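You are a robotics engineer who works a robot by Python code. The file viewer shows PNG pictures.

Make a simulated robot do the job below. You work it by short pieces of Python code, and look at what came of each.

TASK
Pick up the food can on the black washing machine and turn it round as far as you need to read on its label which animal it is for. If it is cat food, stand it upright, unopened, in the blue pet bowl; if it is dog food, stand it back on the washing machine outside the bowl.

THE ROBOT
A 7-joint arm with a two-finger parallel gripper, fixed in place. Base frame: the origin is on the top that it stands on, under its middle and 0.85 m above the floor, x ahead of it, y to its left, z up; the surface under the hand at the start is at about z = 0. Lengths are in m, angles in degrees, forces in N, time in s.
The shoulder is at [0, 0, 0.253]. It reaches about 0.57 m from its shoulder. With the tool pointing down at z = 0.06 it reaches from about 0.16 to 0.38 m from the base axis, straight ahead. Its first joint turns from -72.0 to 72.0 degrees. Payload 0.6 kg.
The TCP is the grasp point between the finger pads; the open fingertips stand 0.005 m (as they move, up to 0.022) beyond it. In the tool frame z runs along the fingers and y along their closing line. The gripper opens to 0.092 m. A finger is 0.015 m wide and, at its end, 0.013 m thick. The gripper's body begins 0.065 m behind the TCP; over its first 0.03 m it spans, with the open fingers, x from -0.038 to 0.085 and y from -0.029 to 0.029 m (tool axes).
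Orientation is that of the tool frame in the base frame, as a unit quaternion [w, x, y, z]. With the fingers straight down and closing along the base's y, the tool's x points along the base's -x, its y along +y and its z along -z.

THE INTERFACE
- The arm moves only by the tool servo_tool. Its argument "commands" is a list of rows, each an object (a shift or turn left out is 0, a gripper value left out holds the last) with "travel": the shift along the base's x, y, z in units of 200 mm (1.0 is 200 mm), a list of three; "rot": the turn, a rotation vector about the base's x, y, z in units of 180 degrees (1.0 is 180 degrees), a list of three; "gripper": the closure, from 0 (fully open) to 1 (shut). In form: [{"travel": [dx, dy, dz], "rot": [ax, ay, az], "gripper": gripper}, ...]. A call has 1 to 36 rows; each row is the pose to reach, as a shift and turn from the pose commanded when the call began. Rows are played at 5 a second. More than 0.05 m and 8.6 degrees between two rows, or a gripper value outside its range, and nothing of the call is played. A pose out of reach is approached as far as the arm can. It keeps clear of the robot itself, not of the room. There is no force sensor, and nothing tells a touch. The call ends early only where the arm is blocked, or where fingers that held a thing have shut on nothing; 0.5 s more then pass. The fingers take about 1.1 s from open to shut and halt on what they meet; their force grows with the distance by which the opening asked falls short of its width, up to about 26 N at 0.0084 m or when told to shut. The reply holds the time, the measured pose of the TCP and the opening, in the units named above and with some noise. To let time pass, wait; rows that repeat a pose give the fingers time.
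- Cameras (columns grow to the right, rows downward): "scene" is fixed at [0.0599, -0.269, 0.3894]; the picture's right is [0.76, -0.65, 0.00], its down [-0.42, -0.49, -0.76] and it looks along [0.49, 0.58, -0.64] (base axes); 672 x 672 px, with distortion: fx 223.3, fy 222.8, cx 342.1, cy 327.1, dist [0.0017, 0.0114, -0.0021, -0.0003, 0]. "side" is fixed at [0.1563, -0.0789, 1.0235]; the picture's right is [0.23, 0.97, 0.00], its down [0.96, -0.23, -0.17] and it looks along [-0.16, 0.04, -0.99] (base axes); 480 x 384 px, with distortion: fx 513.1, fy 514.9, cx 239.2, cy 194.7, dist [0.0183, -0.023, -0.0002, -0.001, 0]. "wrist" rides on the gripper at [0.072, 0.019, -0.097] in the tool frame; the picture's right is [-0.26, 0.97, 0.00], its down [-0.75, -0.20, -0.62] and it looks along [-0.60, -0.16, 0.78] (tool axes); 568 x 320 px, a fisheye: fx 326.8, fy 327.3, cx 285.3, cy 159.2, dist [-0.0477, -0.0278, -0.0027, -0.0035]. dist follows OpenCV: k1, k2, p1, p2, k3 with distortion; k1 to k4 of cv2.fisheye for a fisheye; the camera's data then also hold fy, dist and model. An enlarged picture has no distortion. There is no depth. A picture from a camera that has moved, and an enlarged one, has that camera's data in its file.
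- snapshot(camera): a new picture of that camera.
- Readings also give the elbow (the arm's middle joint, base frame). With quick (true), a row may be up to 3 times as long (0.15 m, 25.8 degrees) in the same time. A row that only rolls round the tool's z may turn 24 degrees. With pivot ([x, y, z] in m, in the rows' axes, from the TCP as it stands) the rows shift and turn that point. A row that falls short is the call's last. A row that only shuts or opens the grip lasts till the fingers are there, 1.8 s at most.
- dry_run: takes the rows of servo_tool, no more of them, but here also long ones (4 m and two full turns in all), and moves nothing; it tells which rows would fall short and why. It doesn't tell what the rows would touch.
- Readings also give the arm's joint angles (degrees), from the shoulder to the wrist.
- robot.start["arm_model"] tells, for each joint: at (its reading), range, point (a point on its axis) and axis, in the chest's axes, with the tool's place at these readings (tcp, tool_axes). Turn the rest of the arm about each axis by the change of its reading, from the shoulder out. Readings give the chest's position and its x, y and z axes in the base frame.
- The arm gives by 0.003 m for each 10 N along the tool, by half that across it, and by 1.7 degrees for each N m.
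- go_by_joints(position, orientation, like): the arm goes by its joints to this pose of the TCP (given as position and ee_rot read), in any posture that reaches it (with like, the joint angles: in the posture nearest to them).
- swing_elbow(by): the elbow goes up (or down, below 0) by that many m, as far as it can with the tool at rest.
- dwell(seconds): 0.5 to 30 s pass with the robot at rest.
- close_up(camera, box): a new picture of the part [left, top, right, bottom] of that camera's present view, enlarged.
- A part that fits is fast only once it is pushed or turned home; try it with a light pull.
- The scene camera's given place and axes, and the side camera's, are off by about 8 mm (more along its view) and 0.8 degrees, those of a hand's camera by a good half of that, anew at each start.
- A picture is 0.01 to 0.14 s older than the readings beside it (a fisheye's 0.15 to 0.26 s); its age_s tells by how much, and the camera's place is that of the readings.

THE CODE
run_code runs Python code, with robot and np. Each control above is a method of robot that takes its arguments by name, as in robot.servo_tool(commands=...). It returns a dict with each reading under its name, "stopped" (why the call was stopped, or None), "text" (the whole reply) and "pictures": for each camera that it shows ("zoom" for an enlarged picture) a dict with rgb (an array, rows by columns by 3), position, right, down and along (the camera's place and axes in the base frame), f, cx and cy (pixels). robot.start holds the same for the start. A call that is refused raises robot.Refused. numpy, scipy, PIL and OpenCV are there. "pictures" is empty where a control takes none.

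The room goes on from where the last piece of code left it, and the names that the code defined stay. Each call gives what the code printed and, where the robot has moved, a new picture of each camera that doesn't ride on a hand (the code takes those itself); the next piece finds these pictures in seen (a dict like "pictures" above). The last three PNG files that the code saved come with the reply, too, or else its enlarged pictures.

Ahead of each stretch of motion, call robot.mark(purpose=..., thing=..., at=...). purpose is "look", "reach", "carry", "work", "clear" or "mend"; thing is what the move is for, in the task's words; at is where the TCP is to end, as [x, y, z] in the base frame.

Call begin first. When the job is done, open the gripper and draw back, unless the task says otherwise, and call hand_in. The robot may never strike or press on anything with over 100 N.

Request:
begin()

```text
The code runs in /workdir/runs/start0.
time: 0.0
position: [0.1697, 0.009, 0.31]
ee_rot: [0.0, 0.001, 1.0, 0.0]
finger_gap: 0.0917
joint angles: [-5.5, -11.3, -3.0, 93.0, -4.1, 98.3, 6.6]
elbow: [-0.0169, -0.0017, 0.4447]
chest position: [0.0003, 0.0002, 0.2532]
chest axes: [[1.0, 0.0, 0.0], [0.0, 1.0, 0.0], [0.0, 0.0, 1.0]]
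at 0 s; pictures: scene, side
```

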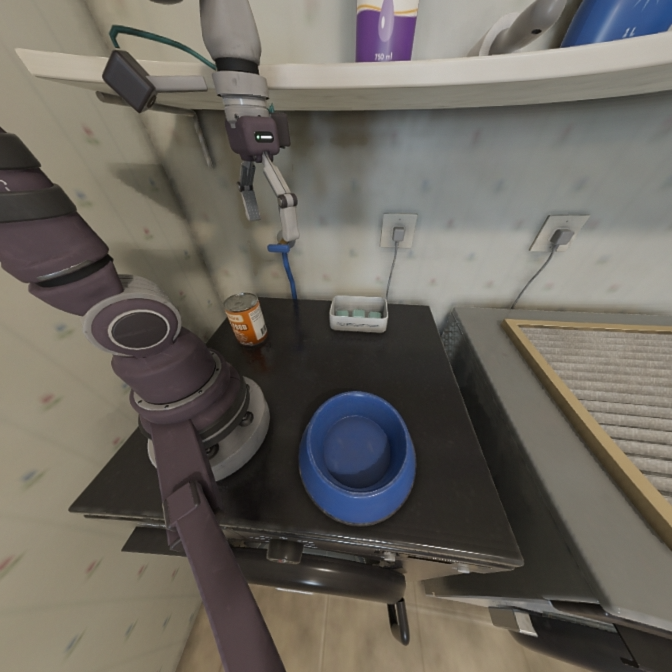

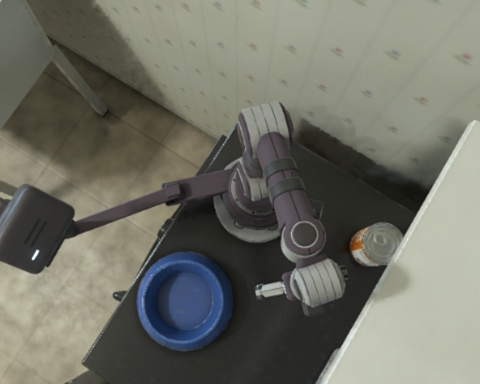

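```python
print({k:v for k,v in robot.start.items() if k!='pictures'})
from PIL import Image
r=robot.close_up(camera="scene", box=[195,270,295,370]); z1=r['pictures']['zoom']; print({k:v for k,v in z1.items() if k!='rgb'}, z1['rgb'].shape)
r=robot.close_up(camera="side", box=[330,205,430,285]); z2=r['pictures']['zoom']; print({k:v for k,v in z2.items() if k!='rgb'}, z2['rgb'].shape)
r=robot.snapshot(camera="wrist"); w0=r['pictures']['wrist']; print({k:v for k,v in w0.items() if k!='rgb'})
Image.fromarray(z1['rgb']).save('a.png');Image.fromarray(z2['rgb']).save('b.png');Image.fromarray(w0['rgb']).save('c.png')
```

```text
{'stopped': None, 'text': 'time: 0.0\nposition: [0.1697, 0.009, 0.31]\nee_rot: [0.0, 0.001, 1.0, 0.0]\nfinger_gap: 0.0917\njoint angles: [-5.5, -11.3, -3.0, 93.0, -4.1, 98.3, 6.6]\nelbow: [-0.0169, -0.0017, 0.4447]\nchest position: [0.0003, 0.0002, 0.2532]\nchest axes: [[1.0, 0.0, 0.0], [0.0, 1.0, 0.0], [0.0, 0.0, 1.0]]', 'time': 0.0, 'position': [0.1697, 0.009, 0.31], 'ee_rot': [0.0, 0.001, 1.0, 0.0], 'finger_gap': 0.0917, 'joint angles': [-5.5, -11.3, -3.0, 93.0, -4.1, 98.3, 6.6], 'elbow': [-0.0169, -0.0017, 0.4447], 'chest position': [0.0003, 0.0002, 0.2532], 'chest axes': [[1.0, 0.0, 0.0], [0.0, 1.0, 0.0], [0.0, 0.0, 1.0]], 'arm_model': {'at': [-5.48, -11.34, -3.04, 93.04, -4.13, 98.31, 6.59], 'range': [[-69.0, 69.0], [-84.0, 118.0], [-147.0, 147.0], [2.0, 147.0], [-84.0, 84.0], [-115.0, 115.0], [-172.0, 172.0]], 'point': [[0.0, 0.0, -0.103], [0.0, 0.0, 0.0], [-0.0112, -0.0011, 0.0559], [-0.015, -0.0026, 0.1907], [0.123, 0.0029, 0.2337], [0.1693, 0.0083, 0.2405], [0.1693, 0.0083, 0.1825]], 'axis': [[0.0, 0.0, -1.0], [-0.0955, 0.9954, 0.0], [-0.1957, -0.0188, 0.9805], [-0.0436, 0.999, 0.0104], [0.1435, 0.0166, -0.9895], [-0.1147, 0.9934, 0.0], [0.0,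 0.0, -1.0]], 'slides': [False, False, False, False, False, False, False], 'tcp': [0.1693, 0.0083, 0.0565], 'tool_axes': [[-1.0, 0.0, 0.0], [0.0, 1.0, 0.0], [0.0, 0.0, -1.0]]}}
{'position': array([ 0.0599, -0.269 ,  0.3894]), 'right': array([ 0.7642, -0.645 ,  0.    ]), 'down': array([-0.4157, -0.4925, -0.7646]), 'along': array([ 0.4932,  0.5843, -0.6445]), 'f': 1497.8, 'cx': 985.6, 'cy': 383.0, 'age_s': 0.047} (672, 672, 3)
{'position': array([ 0.1563, -0.0789,  1.0235]), 'right': array([0.2298, 0.9732, 0.    ]), 'down': array([ 0.9598, -0.2267, -0.1654]), 'along': array([-0.1609,  0.038 , -0.9862]), 'f': 2468.2, 'cx': -436.9, 'cy': -49.1, 'age_s': 0.094} (384, 480, 3)
{'position': array([0.0966, 0.0257, 0.4068]), 'right': array([2.628e-01, 9.649e-01, 6.000e-04]), 'down': array([ 0.7531, -0.2055,  0.6249]), 'along': array([ 0.6031, -0.1637, -0.7807]), 'f': 326.8, 'cx': 285.3, 'cy': 159.2, 'fy': 327.3, 'dist': array([-0.0477, -0.0278, -0.0027, -0.0035]), 'model': 'fisheye', 'age_s': 0.231}
at 0 s; pictures: a.png, b.png, c.png
```

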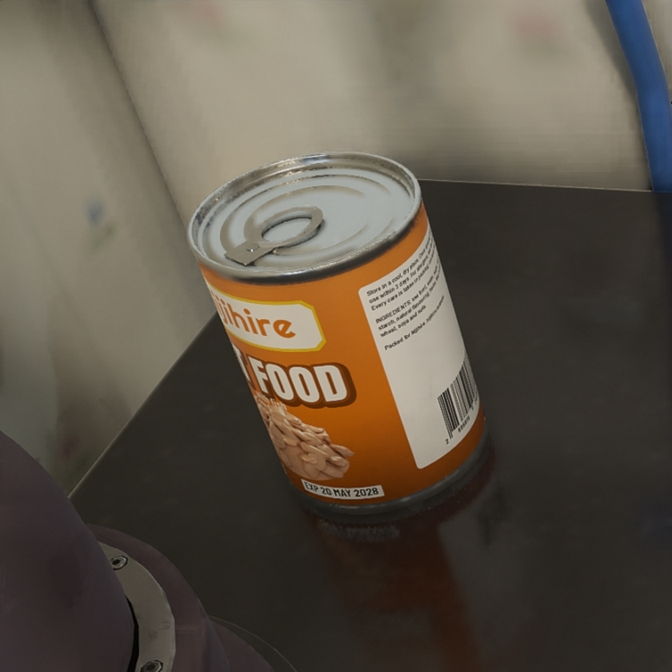

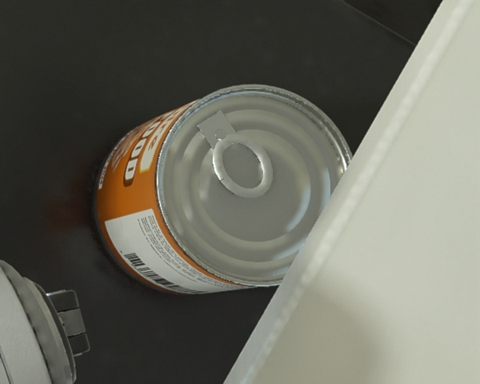

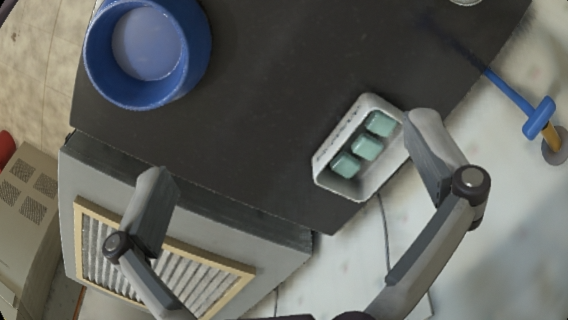

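```python
import cv2
from scipy.optimize import least_squares
from scipy.spatial.transform import Rotation as Rot
def Rc(c): return np.array([c['right'],c['down'],c['along']])
def K(c): return np.array([[c['f'],0,c['cx']],[0,c.get('fy',c['f']),c['cy']],[0,0,1.]])
def ray(c,uv):
    uv=np.array(uv,float).reshape(-1,1,2)
    if c.get('model')=='fisheye': n=cv2.fisheye.undistortPoints(uv,K(c),np.array(c['dist']))
    else: n=cv2.undistortPoints(uv,K(c),np.array(c.get('dist',np.zeros(5))))
    n=n.reshape(-1,2); d=np.c_[n,np.ones(len(n))]@Rc(c)
    return d/np.linalg.norm(d,axis=1)[:,None]
def proj(c,P):
    P=(np.array(P,float).reshape(-1,3)-c['position'])@Rc(c).T
    if c.get('model')=='fisheye': u,_=cv2.fisheye.projectPoints(P.reshape(-1,1,3),np.zeros(3),np.zeros(3),K(c),np.array(c['dist']))
    else: u,_=cv2.projectPoints(P,np.zeros(3),np.zeros(3),K(c),np.array(c.get('dist',np.zeros(5))))
    return u.reshape(-1,2)
def onz(c,uv,z):
    d=ray(c,uv); return c['position']+d*((z-c['position'][2])/d[:,2])[:,None]
def tri(obs):
    A=np.zeros((3,3));b=np.zeros(3)
    for c,uv in obs:
        d=ray(c,uv)[0];M=np.eye(3)-np.outer(d,d);A+=M;b+=M@c['position']
    p=np.linalg.solve(A,b)
    return p,[np.linalg.norm(np.cross(ray(c,uv)[0],p-c['position'])) for c,uv in obs]
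np.set_printoptions(precision=4,suppress=True)
S=robot.start['pictures']['scene'];D=robot.start['pictures']['side']
print({k:v for k,v in S.items() if k!='rgb'})
print('rivet',tri([(z1,(251,250)),(z2,(220,133))]))
print('ring',tri([(z1,(291,226)),(z2,(242,166))]))
top1=[(188,236),(200,203),(240,172),(290,156),(340,152),(390,161),(420,190),(412,222),(370,252),(320,270),(260,278),(215,268)]
top2=[(156,180),(165,140),(195,100),(245,84),(300,96),(340,132),(165,228),(200,268),(250,285)]
bot1=[(305,502),(340,516),(390,514),(440,496),(475,468),(490,437)]
bot2=[(93,200),(98,240),(125,274),(165,292),(102,165)]
def circ(P):
    f=lambda p:np.hypot(P[:,0]-p[0],P[:,1]-p[1])-p[2]
    s=least_squares(f,[*P[:,:2].mean(0),.03]);return s.x,np.abs(s.fun).max()
for z in (.08,.09,.1,.11): print(z,circ(onz(z1,top1,z)),circ(onz(z2,top2,z)))
print(circ(onz(z1,bot1,0)),circ(onz(z2,bot2,0)))
z3=robot.close_up(camera="scene", box=[280,380,440,540])['pictures']['zoom']
z4=robot.close_up(camera="side", box=[115,245,255,357])['pictures']['zoom']
z5=robot.close_up(camera="scene", box=[60,0,340,280])['pictures']['zoom']
Image.fromarray(z3['rgb']).save('a.png');Image.fromarray(z4['rgb']).save('b.png');Image.fromarray(z5['rgb']).save('c.png')
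```

```text
{'position': array([ 0.0599, -0.269 ,  0.3894]), 'right': array([ 0.7642, -0.645 ,  0.    ]), 'down': array([-0.4157, -0.4925, -0.7646]), 'along': array([ 0.4932,  0.5843, -0.6445]), 'f': 223.3, 'cx': 342.1, 'cy': 327.1, 'fy': 222.8, 'dist': array([ 0.0017,  0.0114, -0.0021, -0.0003,  0.    ]), 'model': 'radial', 'age_s': 0.047}
rivet (array([0.1315, 0.1748, 0.1188]), [np.float64(0.0014076363777517555), np.float64(0.0014076363777517312)])
ring (array([0.1454, 0.179 , 0.1194]), [np.float64(0.0018473957125854517), np.float64(0.001847395712585393)])
0.08 (array([0.1677, 0.2504, 0.0417]), np.float64(0.0016816837576409324)) (array([0.1511, 0.194 , 0.0386]), np.float64(0.0005187799235766635))
0.09 (array([0.1642, 0.2336, 0.0404]), np.float64(0.0016273306915759386)) (array([0.1511, 0.1911, 0.0382]), np.float64(0.0005132814609371747))
0.1 (array([0.1607, 0.2168, 0.039 ]), np.float64(0.0015729776253673305)) (array([0.1512, 0.1883, 0.0378]), np.float64(0.0005077829986161533))
0.11 (array([0.1573, 0.2   , 0.0377]), np.float64(0.0015186245591186087)) (array([0.1513, 0.1854, 0.0374]), np.float64(0.0005022845361591366))
(array([0.1584, 0.2016, 0.0371]), np.float64(0.0001592030002917355)) (array([0.1526, 0.182 , 0.0346]), np.float64(0.0004403020835774332))
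at 0 s; pictures: a.png, b.png, c.png
```

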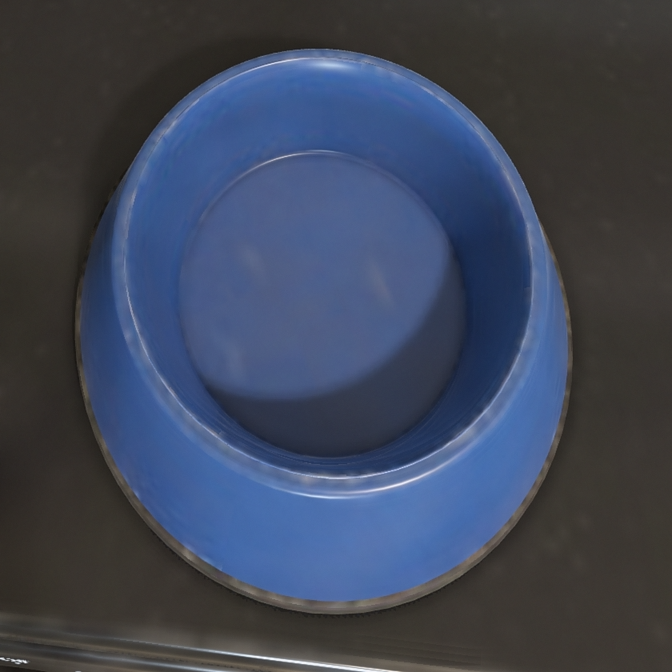

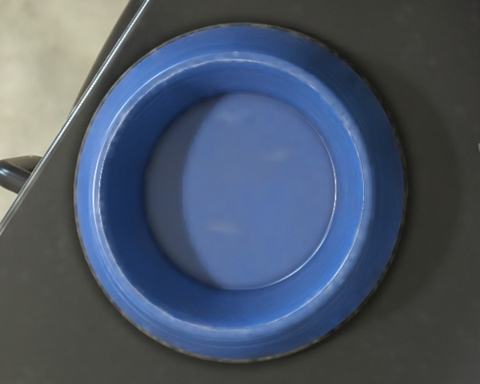

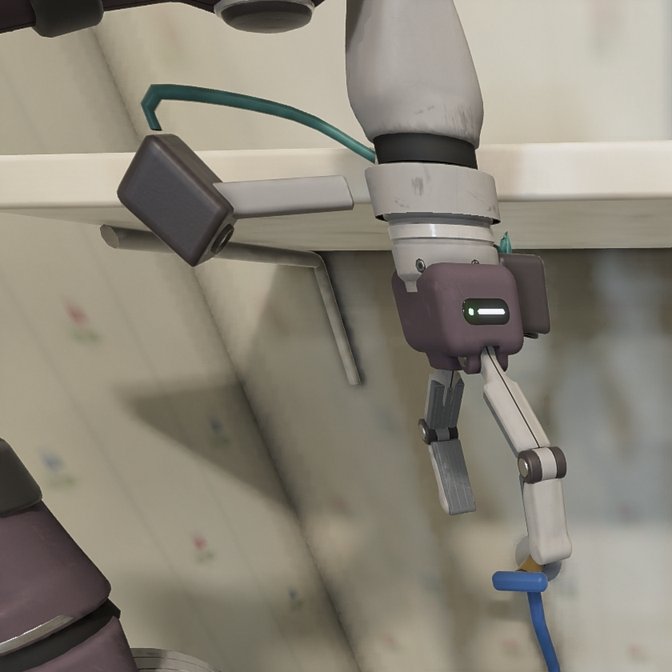

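```python
print('shelf corner',tri([(S,(15,49)),(D,(474,121))]))
for z in (.40,.42,.44,.46,.48):
    print(z,onz(D,[(474,121),(400,250),(322,384)],z)[:,:2].ravel(),onz(S,[(15,49),(150,60),(330,64),(500,55)],z)[:,:2].ravel())
rim3=[(125,270),(135,195),(175,120),(240,72),(320,56),(400,72),(470,125),(520,205),(535,290),(515,365),(460,432),(400,468),(330,480),(260,463),(190,408),(145,342)]
rim4=[(97,195),(112,130),(160,75),(235,55),(300,76),(348,125),(365,195),(345,260),(295,312),(230,330),(165,312),(115,260)]
for z in (.05,.06,.07,.08): print(z,circ(onz(z3,rim3,z)),circ(onz(z4,rim4,z)))
fl3=[(180,290),(200,220),(250,170),(320,152),(390,172),(445,230),(467,310)]
fl4=[(145,190),(170,125),(240,92),(305,120),(336,190),(310,255),(240,290),(175,260)]
for z in (0,.01,.02,.03): print(z,circ(onz(z3,fl3,z)),circ(onz(z4,fl4,z)))
b3=[(75,340),(100,460),(180,565),(330,614),(470,570),(550,460),(573,350)]
b4=[(74,195),(120,75),(240,23),(360,75),(409,190),(360,310),(240,363),(125,315)]
print(circ(onz(z3,b3,0.003)),circ(onz(z4,b4,0.003)))
print('machine corner',tri([(S,(523,563)),(D,(82,362)),(w0,(69,124))]),onz(S,[(523,563)],0),onz(D,[(82,362)],0),onz(w0,[(69,124)],0))
print('machine corner2',onz(S,[(429,306)],0),onz(w0,[(332,235)],0))
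print('corner3',tri([(S,(69,510)),(D,(223,135))]))
Image.fromarray(w0['rgb']).resize((1704,960),Image.LANCZOS).save('a.png')
Image.fromarray(D['rgb']).resize((1440,1152),Image.LANCZOS).save('b.png')
Image.fromarray(S['rgb']).resize((1344,1344),Image.LANCZOS).save('c.png')
```

```text
shelf corner (array([0.0439, 0.2316, 0.4428]), [np.float64(0.003927720804823913), np.float64(0.003927720804823904)])
0.4 [ 0.0313  0.2547  0.165   0.1189  0.2923 -0.0124] [ 0.0575 -0.1683  0.0761 -0.1898  0.1023 -0.2151  0.1243 -0.2379]
0.42 [ 0.0353  0.244   0.1648  0.1125  0.288  -0.0145] [ 0.0528  0.0218  0.1065 -0.0404  0.1822 -0.1134  0.2457 -0.1793]
0.44 [ 0.0393  0.2333  0.1645  0.1062  0.2836 -0.0166] [ 0.0482  0.2118  0.137   0.109   0.2622 -0.0117  0.3672 -0.1207]
0.46 [ 0.0433  0.2226  0.1642  0.0998  0.2792 -0.0188] [ 0.0436  0.4019  0.1675  0.2584  0.3421  0.09    0.4886 -0.0621]
0.48 [ 0.0474  0.2119  0.1639  0.0935  0.2749 -0.0209] [ 0.039   0.592   0.198   0.4078  0.4221  0.1917  0.6101 -0.0035]
0.05 (array([ 0.176 , -0.1686,  0.0719]), np.float64(0.0009540497232937151)) (array([ 0.1665, -0.1898,  0.0726]), np.float64(0.0010432995355874053))
0.06 (array([ 0.1726, -0.1715,  0.0698]), np.float64(0.000925939831462122)) (array([ 0.1664, -0.1886,  0.0718]), np.float64(0.0010325825401010374))
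0.07 (array([ 0.1691, -0.1745,  0.0677]), np.float64(0.0008978299393146011)) (array([ 0.1663, -0.1875,  0.0711]), np.float64(0.001021865544634168))
0.08 (array([ 0.1657, -0.1774,  0.0656]), np.float64(0.0008697200474424155)) (array([ 0.1662, -0.1863,  0.0704]), np.float64(0.0010111485491906963))
0 (array([ 0.1771, -0.168 ,  0.0559]), np.float64(0.0003205682721798622)) (array([ 0.1679, -0.19  ,  0.0544]), np.float64(0.0011834366750672135))
0.01 (array([ 0.1741, -0.1706,  0.0544]), np.float64(0.00031233590737674705)) (array([ 0.1678, -0.1889,  0.0538]), np.float64(0.0011718740302852498))
0.02 (array([ 0.171 , -0.1732,  0.053 ]), np.float64(0.0003041035426133848)) (array([ 0.1676, -0.1878,  0.0533]), np.float64(0.0011603113852749064))
0.03 (array([ 0.168 , -0.1758,  0.0516]), np.float64(0.0002958711778403983)) (array([ 0.1675, -0.1868,  0.0528]), np.float64(0.0011487487404062344))
(array([ 0.1737, -0.1695,  0.0945]), np.float64(0.0009677609760560535)) (array([ 0.1681, -0.1895,  0.0947]), np.float64(0.0012443353521682382))
machine corner (array([ 0.2309, -0.3901,  0.019 ]), [np.float64(0.009570505102894035), np.float64(0.00974457680889736), np.float64(0.004491531646077541)]) [[ 0.2409 -0.3861  0.    ]] [[ 0.2349 -0.4061  0.    ]] [[ 0.2325 -0.4094  0.    ]]
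machine corner2 [[ 0.6243 -0.0106  0.    ]] [[ 0.6256 -0.0199 -0.    ]]
corner3 (array([-0.111 , -0.0466,  0.0971]), [np.float64(0.00035733191137756934), np.float64(0.0003573319113775722)])
at 0 s; pictures: a.png, b.png, c.png
```

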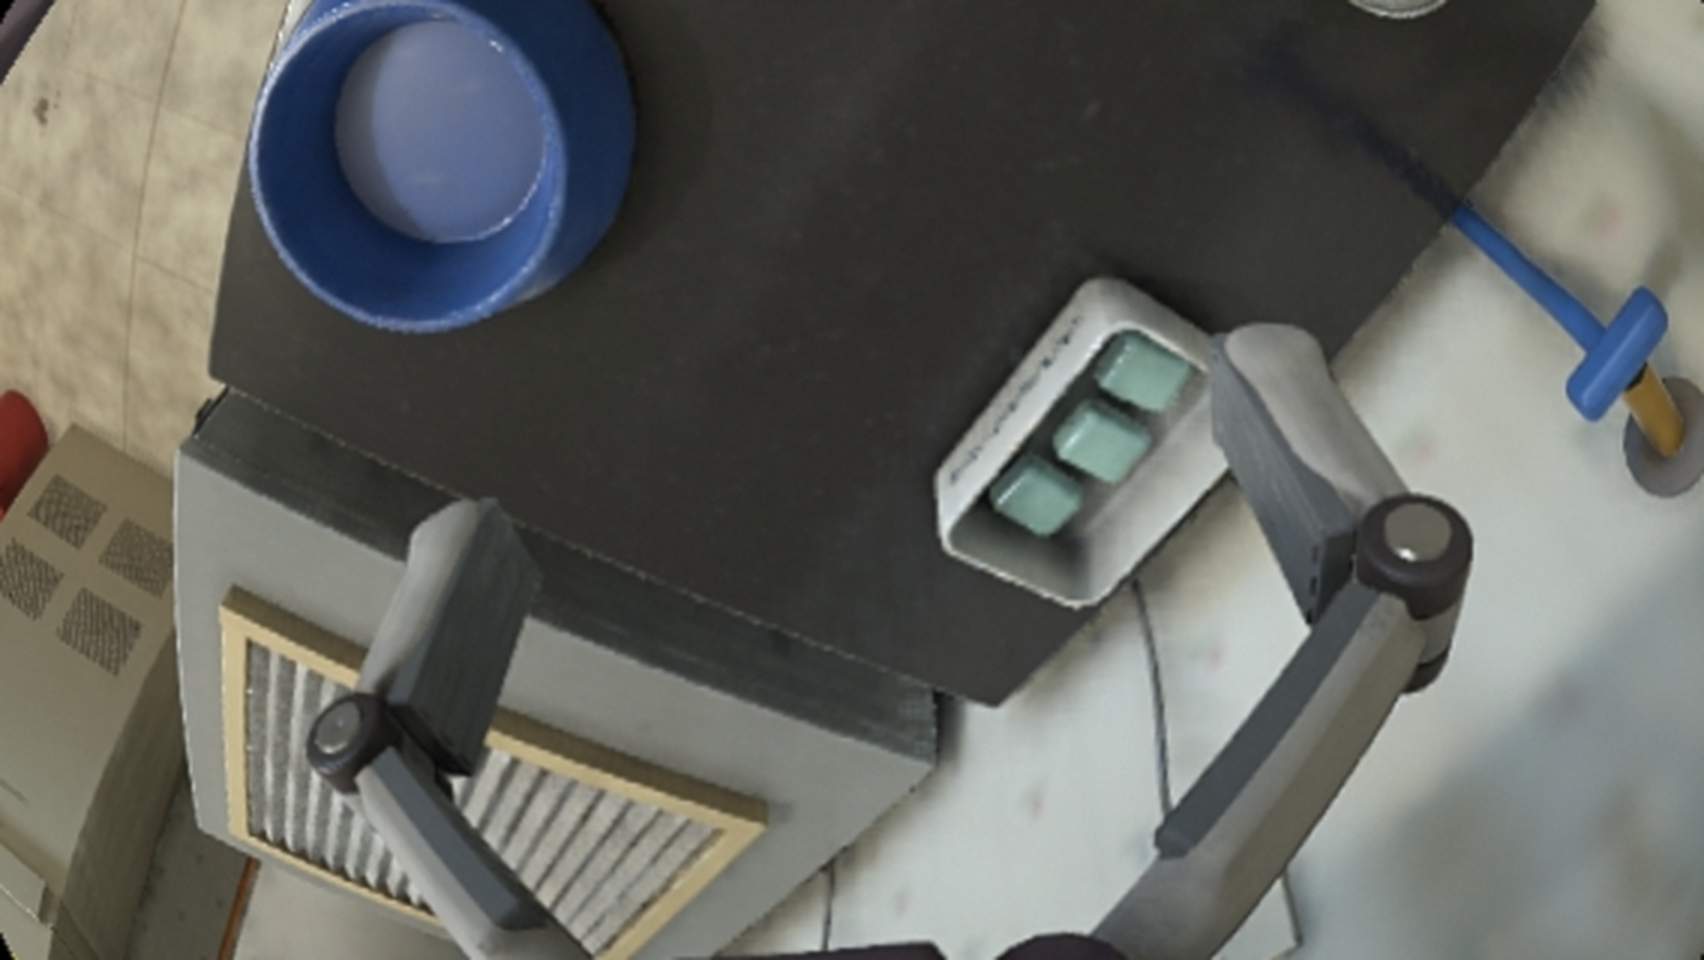

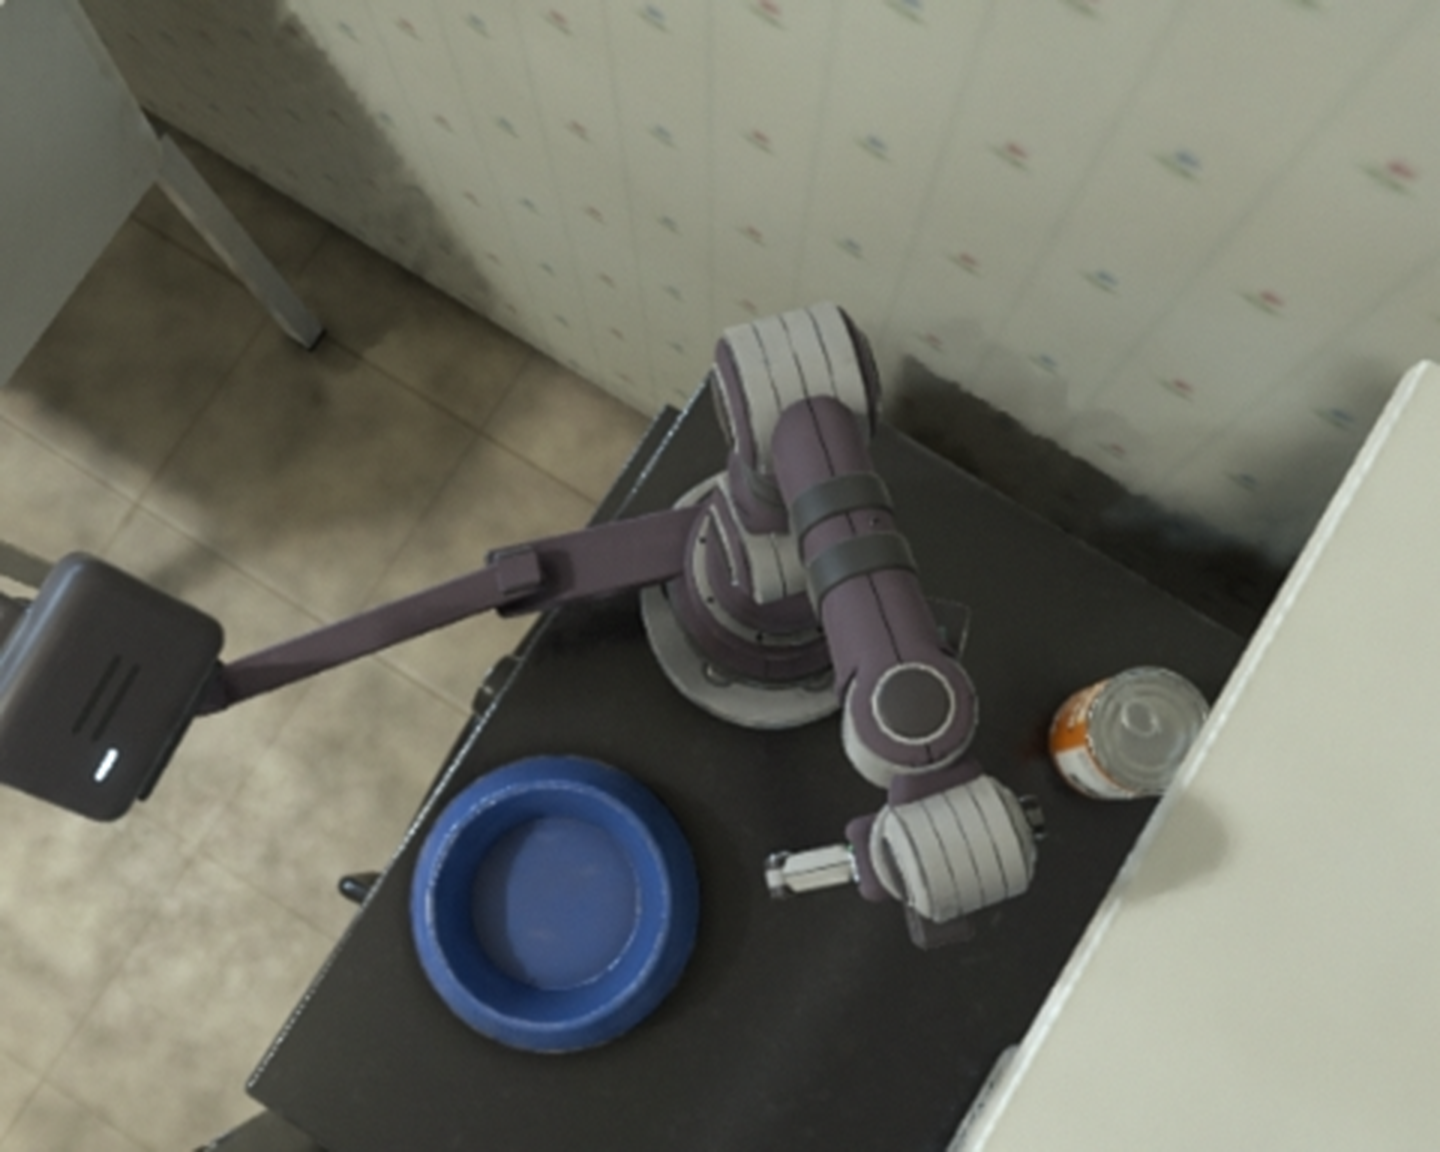

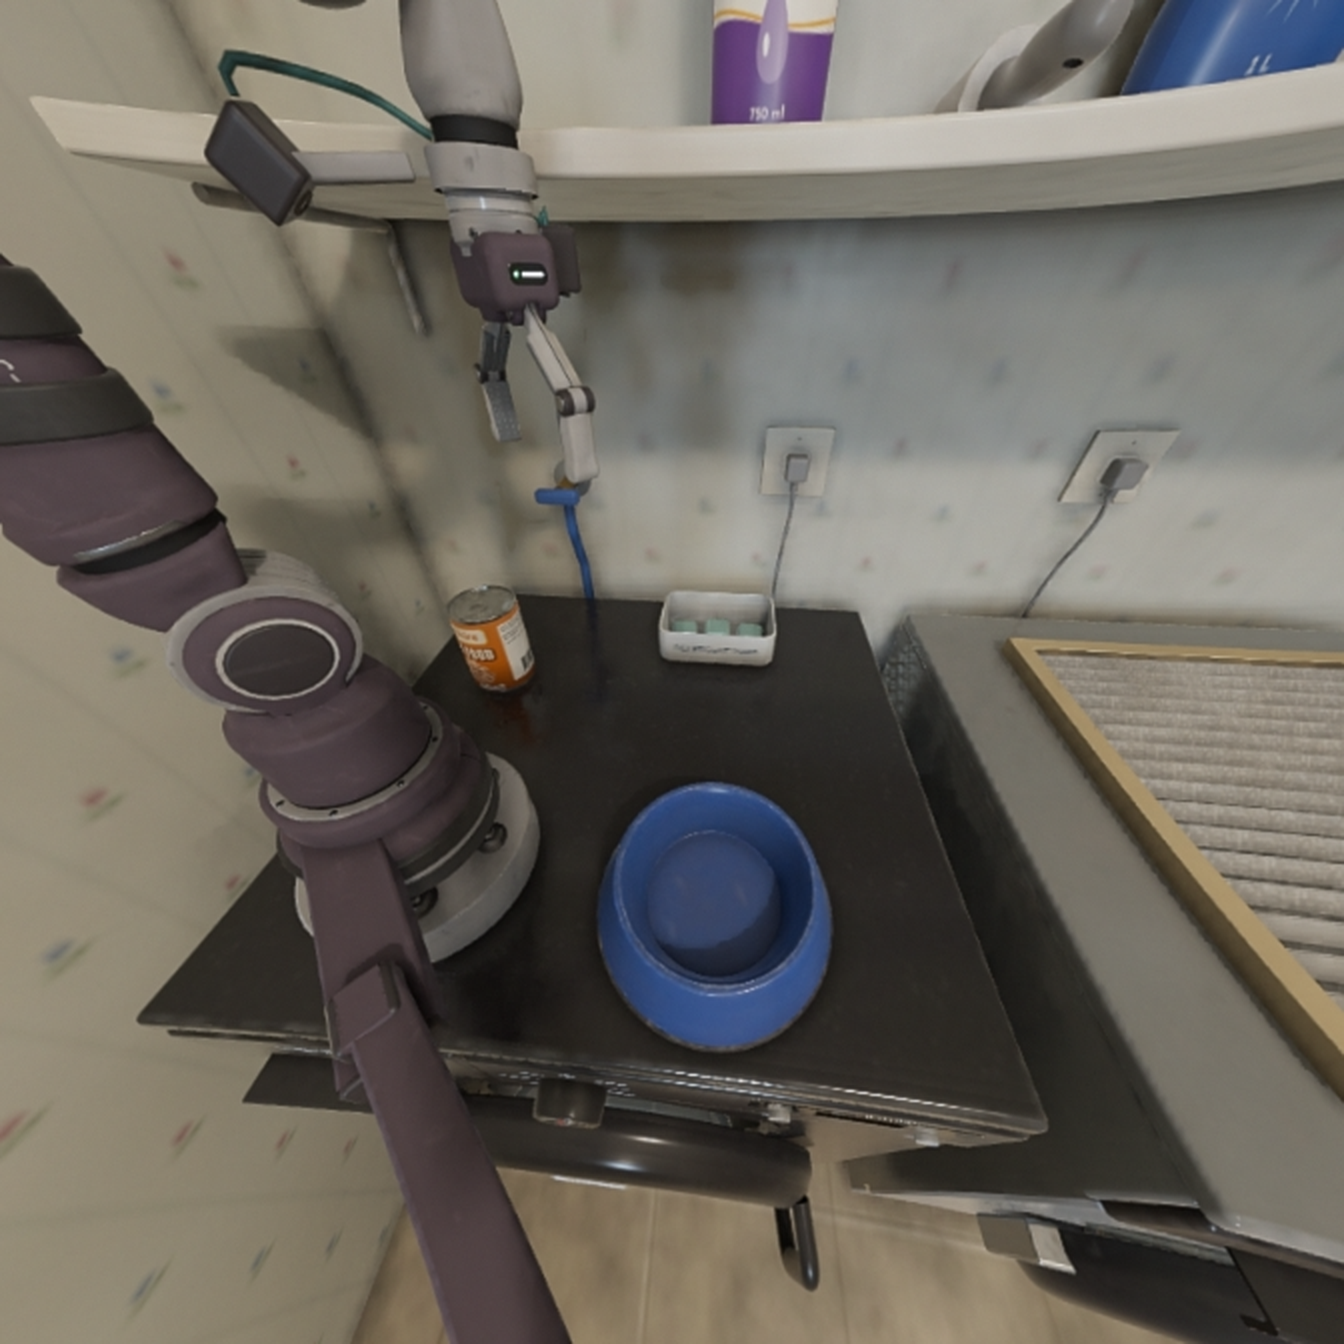

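```python
z6=robot.close_up(camera="scene", box=[120,340,290,510])['pictures']['zoom']
z7=robot.close_up(camera="side", box=[200,140,340,252])['pictures']['zoom']
z8=robot.close_up(camera="side", box=[235,210,375,322])['pictures']['zoom']
Image.fromarray(z6['rgb']).resize((1344,1344),Image.LANCZOS).save('a.png');Image.fromarray(z7['rgb']).resize((960,768),Image.LANCZOS).save('b.png');Image.fromarray(z8['rgb']).resize((960,768),Image.LANCZOS).save('c.png')
```

```text
at 0 s; pictures: a.png, b.png, c.png
```

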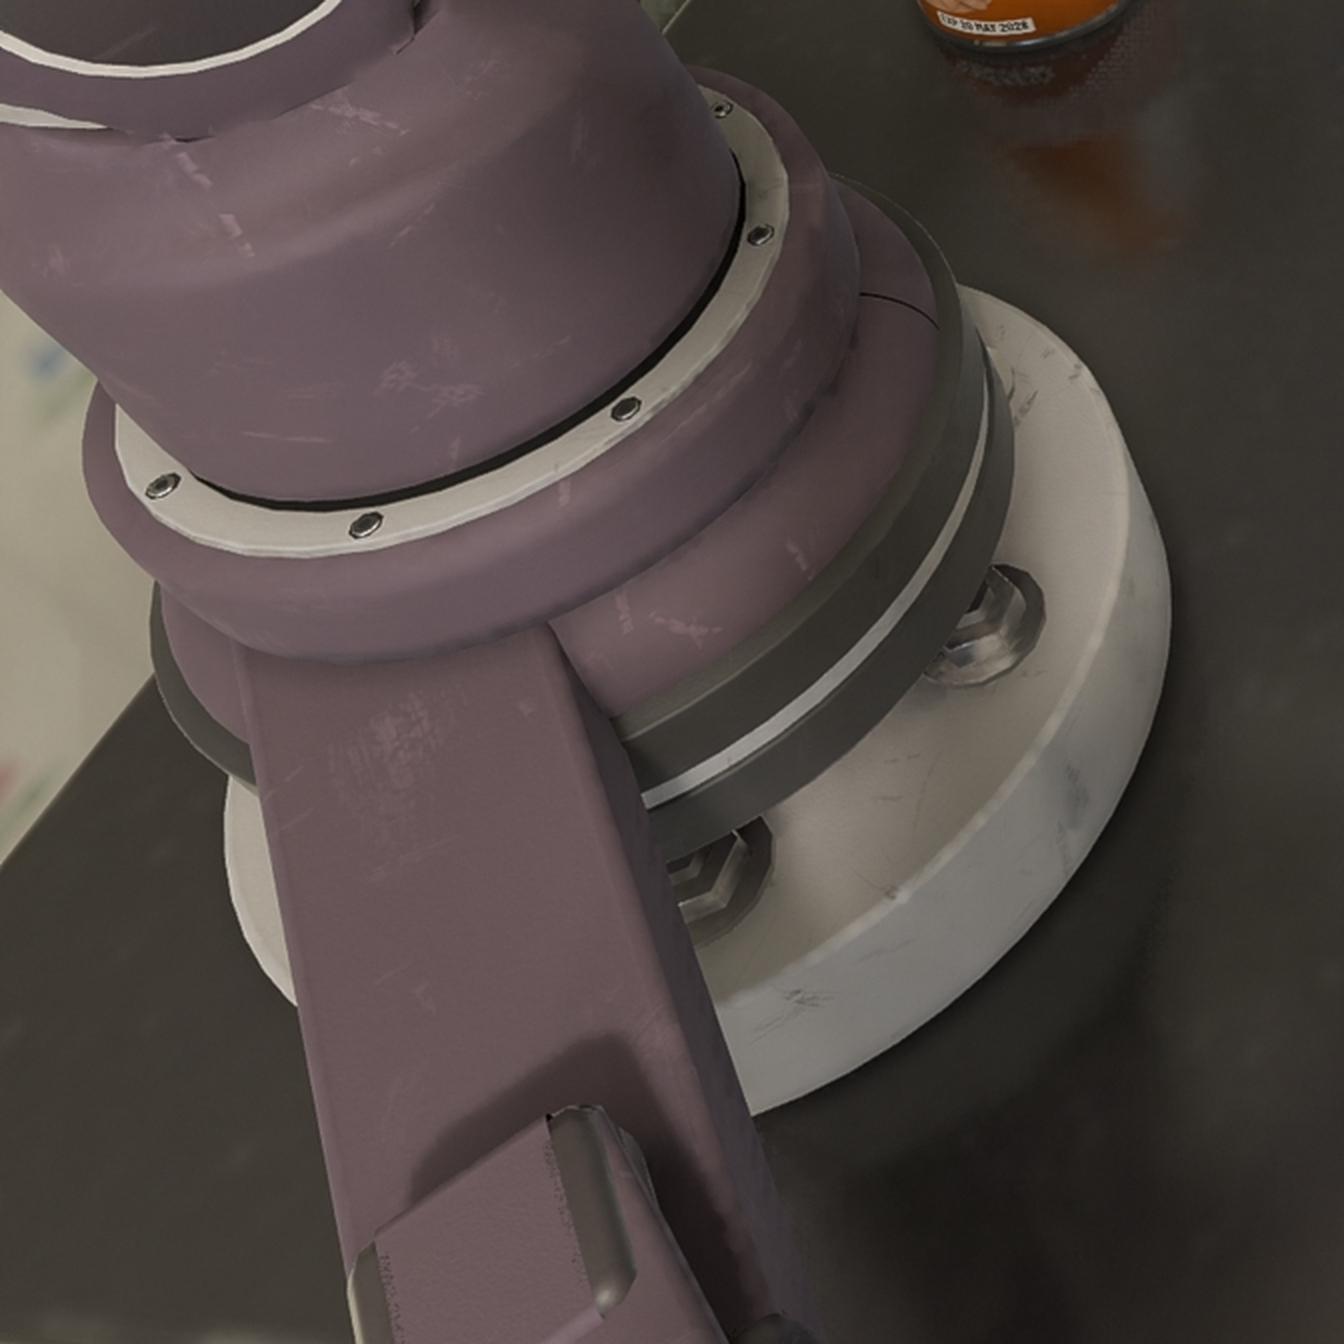

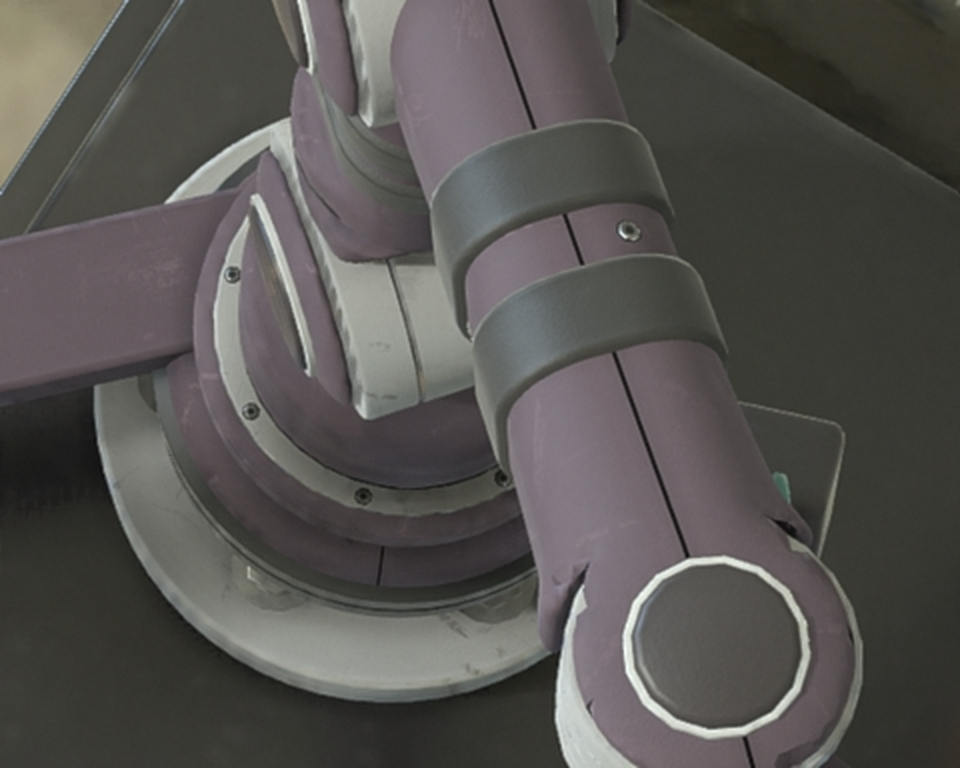

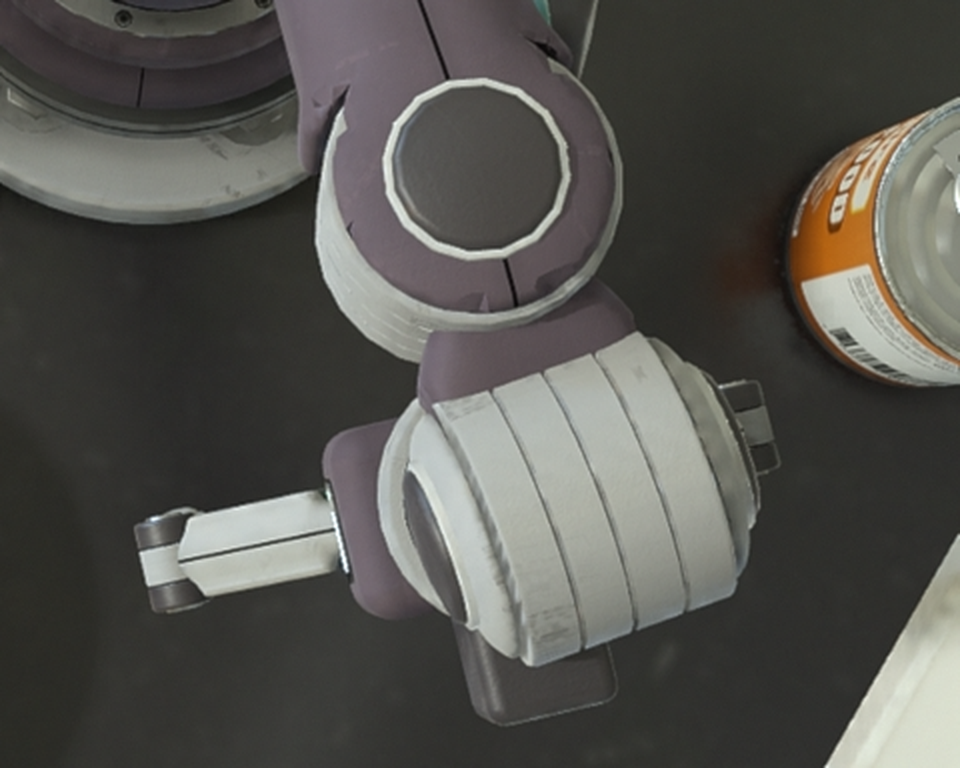

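```python
def tool(r):
    q=r['ee_rot'];return np.array(r['position']),Rot.from_quat([q[1],q[2],q[3],q[0]]).as_matrix()
def adj(c,p):
    # correction in the camera's own axes
    R=Rc(c);c2=dict(c);c2['position']=c['position']+p[:3]@R
    R2=Rot.from_rotvec(p[3:6]).as_matrix()@R
    c2['right'],c2['down'],c2['along']=R2;return c2
H=lambda L,k=2:(np.array(L,float)+.5)/k-.5
P0=dict(cx=.152,cy=.187,cr=.037,ch=.11,crb=.037,bx=.168,by=-.18,brb=.095,brr=.07,bh=.06,brf=.054,bf=.01,pr=.087,sr=.05,sh=.15,sa=0.,
        rvx=.13,rvy=.175,rvz=.11,rgx=.145,rgy=.18,m1x=.235,m1y=-.4,m2x=.625,m2y=-.015,kz=.34,ky=.055,j5=.03)
names=list(P0)
circs=[('S',z1,top1,lambda v:(v['cx'],v['cy'],v['cr'],v['ch'])),('D',z2,top2,lambda v:(v['cx'],v['cy'],v['cr'],v['ch'])),
 ('S',z1,bot1,lambda v:(v['cx'],v['cy'],v['crb'],0.001)),('D',z2,bot2,lambda v:(v['cx'],v['cy'],v['crb'],0.001)),
 ('W',w0,H([(1352,0),(1375,13),(1400,18),(1425,14),(1447,0)],3),lambda v:(v['cx'],v['cy'],v['cr'],v['ch'])),
 ('S',z3,rim3,lambda v:(v['bx'],v['by'],v['brr'],v['bh'])),('D',z4,rim4,lambda v:(v['bx'],v['by'],v['brr'],v['bh'])),
 ('W',w0,H([(254,165),(280,70),(340,12),(430,10),(510,55),(558,150),(540,250),(480,312),(410,328),(330,302),(272,240)],3),lambda v:(v['bx'],v['by'],v['brr'],v['bh'])),
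 ('S',z3,fl3,lambda v:(v['bx'],v['by'],v['brf'],v['bf'])),('D',z4,fl4,lambda v:(v['bx'],v['by'],v['brf'],v['bf'])),
 ('W',w0,H([(335,130),(360,58),(420,20),(545,160),(520,215),(455,242),(370,205)],3),lambda v:(v['bx'],v['by'],v['brf'],v['bf'])),
 ('S',z3,b3,lambda v:(v['bx'],v['by'],v['brb'],.002)),('D',z4,b4,lambda v:(v['bx'],v['by'],v['brb'],.002)),
 ('S',z6,H([(1171,620),(1150,740),(1090,850),(1000,960),(890,1045),(760,1112)]),lambda v:(0,0,v['pr'],0.001)),
 ('D',z7,H([(130,555),(190,635),(290,688),(390,702),(480,688),(550,658)]),lambda v:(0,0,v['pr'],0.001))]
scr=lambda k:(lambda v:(v['sr']*np.cos(v['sa']+k*np.pi/4),v['sr']*np.sin(v['sa']+k*np.pi/4),v['sh']))
P0['sa']=-.4
am=robot.start['arm_model'];chest=np.array(robot.start['chest position'])
pts=[('S',z6,H((721,107)),scr(1)),('S',z6,H((761,235)),scr(0)),('S',z6,H((626,409)),scr(-1)),('S',z6,H((365,525)),scr(-2)),('S',z6,H((162,486)),scr(-3)),
 ('D',z7,H((503,478)),scr(1)),('D',z7,H((363,496)),scr(0)),('D',z7,H((251,411)),scr(-1)),('D',z7,H((232,274)),scr(-2)),
 ('S',z1,(251,250),lambda v:(v['rvx'],v['rvy'],v['rvz'])),('D',z2,(220,133),lambda v:(v['rvx'],v['rvy'],v['rvz'])),
 ('S',z1,(291,226),lambda v:(v['rgx'],v['rgy'],v['rvz'])),('D',z2,(242,166),lambda v:(v['rgx'],v['rgy'],v['rvz'])),
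 ('S',S,(523,564),lambda v:(v['m1x'],v['m1y'],-.002)),('D',D,(82,362),lambda v:(v['m1x'],v['m1y'],-.002)),('W',w0,(69,124),lambda v:(v['m1x'],v['m1y'],-.002)),
 ('S',S,(429,306),lambda v:(v['m2x'],v['m2y'],-.002)),('W',w0,(332,235),lambda v:(v['m2x'],v['m2y'],-.002)),
 ('D',z8,H((477,169)),lambda v:chest+np.array(am['point'][4])-v['j5']*np.array(am['axis'][4])),
 ('S',z5,(461,513),lambda v:(.1697,.009+.046,.305)),
 ]
def res(x):
    cp=dict(S=x[:6],D=x[6:12],W=x[12:18]);v=dict(zip(names,x[18:]));o=[]
    for k,s in (('S',1),('D',1),('W',.55)):
        o+=list(cp[k][:3]/(np.array([.005,.005,.009])*s))+list(cp[k][3:]/(np.radians(.6)*s))
    for k,c,uv,f in circs:
        X,Y,r,z=f(v);P=onz(adj(c,cp[k]),uv,z);o+=list((np.hypot(P[:,0]-X,P[:,1]-Y)-r)/.001)
    for k,c,uv,f in pts:
        c2=adj(c,cp[k]);d=np.array(f(v))-c2['position'];o+=list(np.cross(ray(c2,uv)[0],d)/max(.0007,np.linalg.norm(d)/c['f']*1.2))
    return np.array(o)
def fit():
    global sol,V,CP,names
    names=list(P0)
    sol=least_squares(res,np.r_[np.zeros(18),list(P0.values())],loss='soft_l1',x_scale=.01)
    sd=np.sqrt(np.diag(np.linalg.pinv(sol.jac.T@sol.jac)))
    V=dict(zip(names,sol.x[18:]));CP=dict(S=sol.x[:6],D=sol.x[6:12],W=sol.x[12:18])
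    print(CP);print({n:(round(float(V[n]),4),round(float(s),4)) for n,s in zip(names,sd[18:])});print('rms',np.sqrt((sol.fun**2).mean()),np.abs(sol.fun).max())
fit()
S2=adj(S,CP['S']);D2=adj(D,CP['D'])
sc,e=tri([(S2,(15.5,48.5)),(D2,(474,120))]);print('shelf corner',sc,e)
E=onz(D2,[(470,123),(396,249),(316,383)],sc[2]);print(E)
t=E[2,:2]-E[0,:2];t/=np.linalg.norm(t);n=np.array([-t[1],t[0],0]);ds=n@E[1];print(n,ds)
for uv in [(32,75),(330,64),(330,88),(450,86),(450,60),(100,95)]:
    d=ray(S2,uv)[0];print(uv,S2['position']+d*(ds-n@S2['position'])/(n@d))
```

```text
{'S': array([-0.002 ,  0.0081, -0.0174,  0.0044,  0.0048, -0.0032]), 'D': array([ 0.0036, -0.0015, -0.0029, -0.0096, -0.0017,  0.0014]), 'W': array([ 0.0003, -0.0036,  0.0052, -0.0071,  0.0003, -0.008 ])}
{'cx': (0.1425, 0.0012), 'cy': (0.1938, 0.0013), 'cr': (0.0378, 0.0003), 'ch': (0.1105, 0.0009), 'crb': (0.0376, 0.0008), 'bx': (0.1587, 0.0013), 'by': (-0.1816, 0.0012), 'brb': (0.0952, 0.0005), 'brr': (0.0718, 0.0004), 'bh': (0.0573, 0.0017), 'brf': (0.0544, 0.0004), 'bf': (0.0094, 0.002), 'pr': (0.0841, 0.001), 'sr': (0.0465, 0.0004), 'sh': (0.1531, 0.0014), 'sa': (-0.4944, 0.0085), 'rvx': (0.1209, 0.0012), 'rvy': (0.1867, 0.0014), 'rvz': (0.1082, 0.0011), 'rgx': (0.1354, 0.0013), 'rgy': (0.1914, 0.0014), 'm1x': (0.226, 0.0026), 'm1y': (-0.3997, 0.0025), 'm2x': (0.6135, 0.0051), 'm2y': (-0.0197, 0.0037), 'kz': (1.3163, 0.0), 'ky': (0.1743, 0.0), 'j5': (0.0152, 0.0074)}
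rms 0.7631112876874621 3.0073270069131683
shelf corner [0.0337 0.2373 0.4497] [np.float64(0.0002891996833240632), np.float64(0.00028919968332407074)]
[[ 0.0359  0.2317  0.4497]
 [ 0.1569  0.1064  0.4497]
 [ 0.2742 -0.0172  0.4497]]
[0.7222 0.6917 0.    ] 0.1868595216793069
(32, 75) [0.0325 0.2362 0.4336]
(330, 64) [ 0.2637 -0.0051  0.4473]
(330, 88) [ 0.2632 -0.0046  0.4315]
(450, 86) [ 0.349  -0.0942  0.4297]
(450, 60) [ 0.3452 -0.0902  0.446 ]
(100, 95) [0.0777 0.189  0.4235]
at 0 s; pictures: none, as the robot has not moved
```

```python
print('knuckle',tri([(adj(z5,CP['S']),(543,463)),(adj(z8,CP['D']),H((172,561)))]))
from scipy.interpolate import CubicSpline, PchipInterpolator
A0=np.array(am['at']);AP=np.array(am['point'])+chest;AX=np.array(am['axis']);AX/=np.linalg.norm(AX,axis=1)[:,None]
def fk(q):
    R=np.eye(3);t=np.zeros(3);J=[];Z=[]
    for i in range(7):
        J.append(R@AP[i]+t);Z.append(R@AX[i])
        Ri=Rot.from_rotvec(AX[i]*np.radians(q[i]-A0[i])).as_matrix()
        t=t+R@(AP[i]-Ri@AP[i]);R=R@Ri
    return R@(np.array(am['tcp'])+chest)+t,R@np.array(am['tool_axes']).T,np.array(J),np.array(Z)
Rdown=np.diag([-1.,1,-1])
Ryaw=lambda y:Rot.from_euler('z',y,degrees=True).as_matrix()@Rdown
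def ik(q,p,R):
    q=np.array(q,float)
    for _ in range(30):
        p1,R1,J,Z=fk(q);e=np.r_[p-p1,Rot.from_matrix(R@R1.T).as_rotvec()]
        q+=np.degrees(np.linalg.pinv(np.r_[np.cross(Z,p1-J).T,Z.T])@e)*.7
    return q
def shelf_clear(q):
    p,R,J,Z=fk(q);Q=np.r_[np.linspace(J[3],J[4],10),np.linspace(J[4],J[5],4)]
    return np.min(np.hypot(np.maximum(ds-Q@n,0),np.maximum(.428-Q[:,2],0)))-.035
def path(way,N,ease=True):
    way=np.array(way,float);d=np.r_[0,np.cumsum(np.linalg.norm(np.diff(way*[1,1,1,.002],axis=0),axis=1))];d/=d[-1]
    u=np.arange(1,N+1)/N
    if ease:u=.35*u+.65*(3*u*u-2*u**3)
    return PchipInterpolator(d,way)(u)
cmd=np.array([.1697,.009,.31,0.])
def rows(Pp,g=None):
    o=[]
    for i,p in enumerate(Pp):
        r=dict(travel=((p[:3]-cmd[:3])/.2).tolist(),rot=[0,0,float(p[3]-cmd[3])/180])
        if g is not None:r['gripper']=float(g if np.isscalar(g) else g[i])
        o.append(r)
    return o
def go(Pp,g=None):
    global cmd,last
    last=robot.servo_tool(commands=rows(Pp,g));cmd=np.array(Pp[-1],float);print(last['text']);return last
Pa=path([cmd,[.178,.035,.215,10],[.168,.11,.158,22],[.1425,.194,.14,30]],14)
q=A0
for p in Pa:
    q=ik(q,p[:3],Ryaw(p[3]));print(p,q.round(0),round(shelf_clear(q),3))
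print(robot.dry_run(commands=rows(Pa))['text'])
```

```text
knuckle (array([ 0.1698, -0.0491,  0.3454]), [np.float64(5.913205823728432e-05), np.float64(5.9132058237320696e-05)])
[0.1714 0.0094 0.2989 0.8833] [ -4. -12.  -2.  97.  -5.  95.   7.] 0.022
[0.1735 0.0112 0.2829 2.2511] [ -2. -12.  -0. 102.  -6.  90.   6.] 0.019
[0.1755 0.0153 0.2636 4.0751] [  1. -11.   3. 107.  -6.  84.   5.] 0.014
[0.1771 0.0222 0.2428 6.3202] [  1. -11.   6. 112.  -5.  78.   3.] 0.009
[0.1779 0.0312 0.2223 8.9368] [  0.  -9.   8. 117.  -4.  72.   3.] 0.008
[ 0.1776  0.0433  0.203  11.9477] [ -1.  -7.  11. 121.  -3.  66.   3.] 0.015
[ 0.1754  0.0629  0.1844 15.4476] [ -4.  -4.  14. 124.  -2.  60.   5.] 0.024
[ 0.1719  0.0867  0.1687 18.9671] [ -8.   0.  18. 125.   0.  55.   8.] 0.028
[ 0.168   0.11    0.158  21.9948] [-12.   5.  22. 124.   3.  52.  10.] 0.028
[ 0.1632  0.1314  0.1509 24.4461] [-16.   9.  25. 122.   6.  50.  13.] 0.027
[ 0.1572  0.1516  0.1455 26.4933] [-21.  12.  28. 119.   9.  49.  15.] 0.025
[ 0.1512  0.1696  0.142  28.1034] [-24.  16.  30. 116.  12.  49.  16.] 0.024
[ 0.1461  0.1841  0.1404 29.2698] [-28.  18.  31. 114.  14.  50.  17.] 0.022
[ 0.1425  0.194   0.14   30.    ] [-30.  20.  31. 111.  16.  50.  17.] 0.021
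every row is in reach
at 0 s; pictures: scene, side
```

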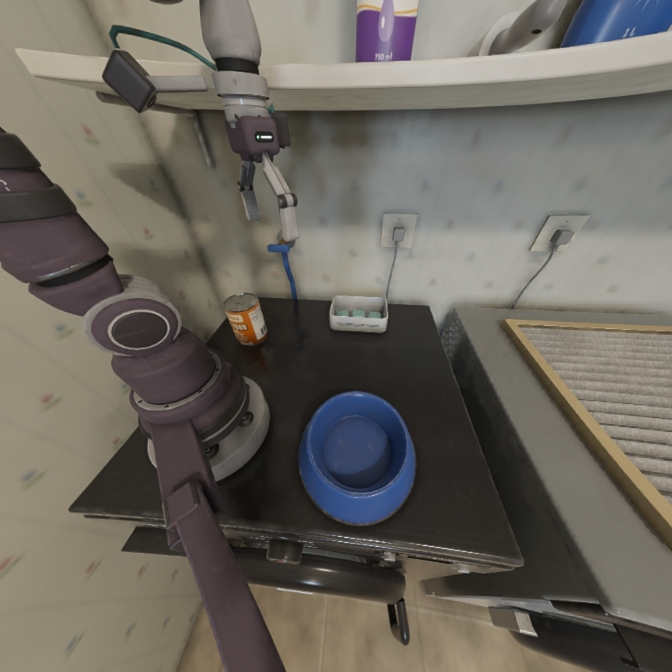

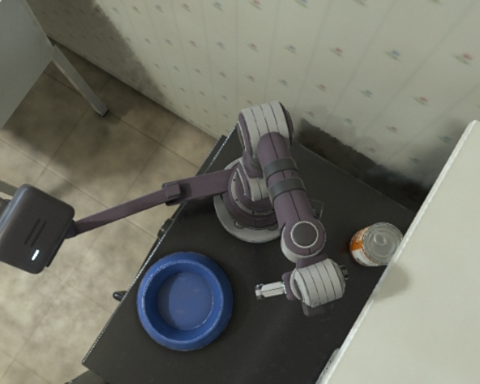

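```python
Pa=path([cmd,[.174,.012,.215,6],[.172,.06,.152,16],[.156,.145,.135,27]],13)
q=A0;cl=[]
for p in Pa:
    q=ik(q,p[:3],Ryaw(p[3]));cl.append(round(shelf_clear(q),3))
print(cl)
d=robot.dry_run(commands=rows(Pa))['text'];print(d)
if 'every row' in d and min(cl)>.018:
    robot.mark(purpose="reach",thing="food can",at=[.1425,.194,.09])
    r=go(Pa,0)
    print(shelf_clear(r['joint angles']))
    r1=robot.snapshot(camera='wrist');w1=r1['pictures']['wrist']
    def ring(x,y,r,z):
        a=np.linspace(0,2*np.pi,40);return np.c_[x+r*np.cos(a),y+r*np.sin(a),z+0*a]
    def show(c,k,fn,Ps=(),s=3):
        im=np.array(Image.fromarray(c['rgb']).resize((c['rgb'].shape[1]*s,c['rgb'].shape[0]*s),Image.LANCZOS))
        for P in Ps:
            for u in proj(adj(c,CP[k]),P): cv2.circle(im,tuple(int(round(v)) for v in (u+.5)*s-.5),2,(0,255,0),-1)
        Image.fromarray(im).save(fn)
    show(w1,'W','a.png',[ring(V['cx'],V['cy'],V['cr'],V['ch'])])
```

```text
[np.float64(0.022), np.float64(0.022), np.float64(0.02), np.float64(0.019), np.float64(0.025), np.float64(0.035), np.float64(0.046), np.float64(0.047), np.float64(0.044), np.float64(0.041), np.float64(0.038), np.float64(0.034), np.float64(0.032)]
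every row is in reach
time: 3.2
position: [0.1562, 0.1448, 0.1343]
ee_rot: [-0.002, -0.234, 0.972, -0.001]
finger_gap: 0.0917
joint angles: [-19.2, 13.0, 28.0, 122.3, 8.8, 46.1, 13.3]
elbow: [0.0552, 0.0324, 0.435]
joints allow a turn about the tool's z of: [160.0, -180.0]
chest position: [0.0003, 0.0002, 0.2532]
chest axes: [[1.0, 0.0, 0.0], [0.0, 1.0, 0.0], [0.0, 0.0, 1.0]]
0.03208040242016222
at 3 s; pictures: scene, side, a.png
```

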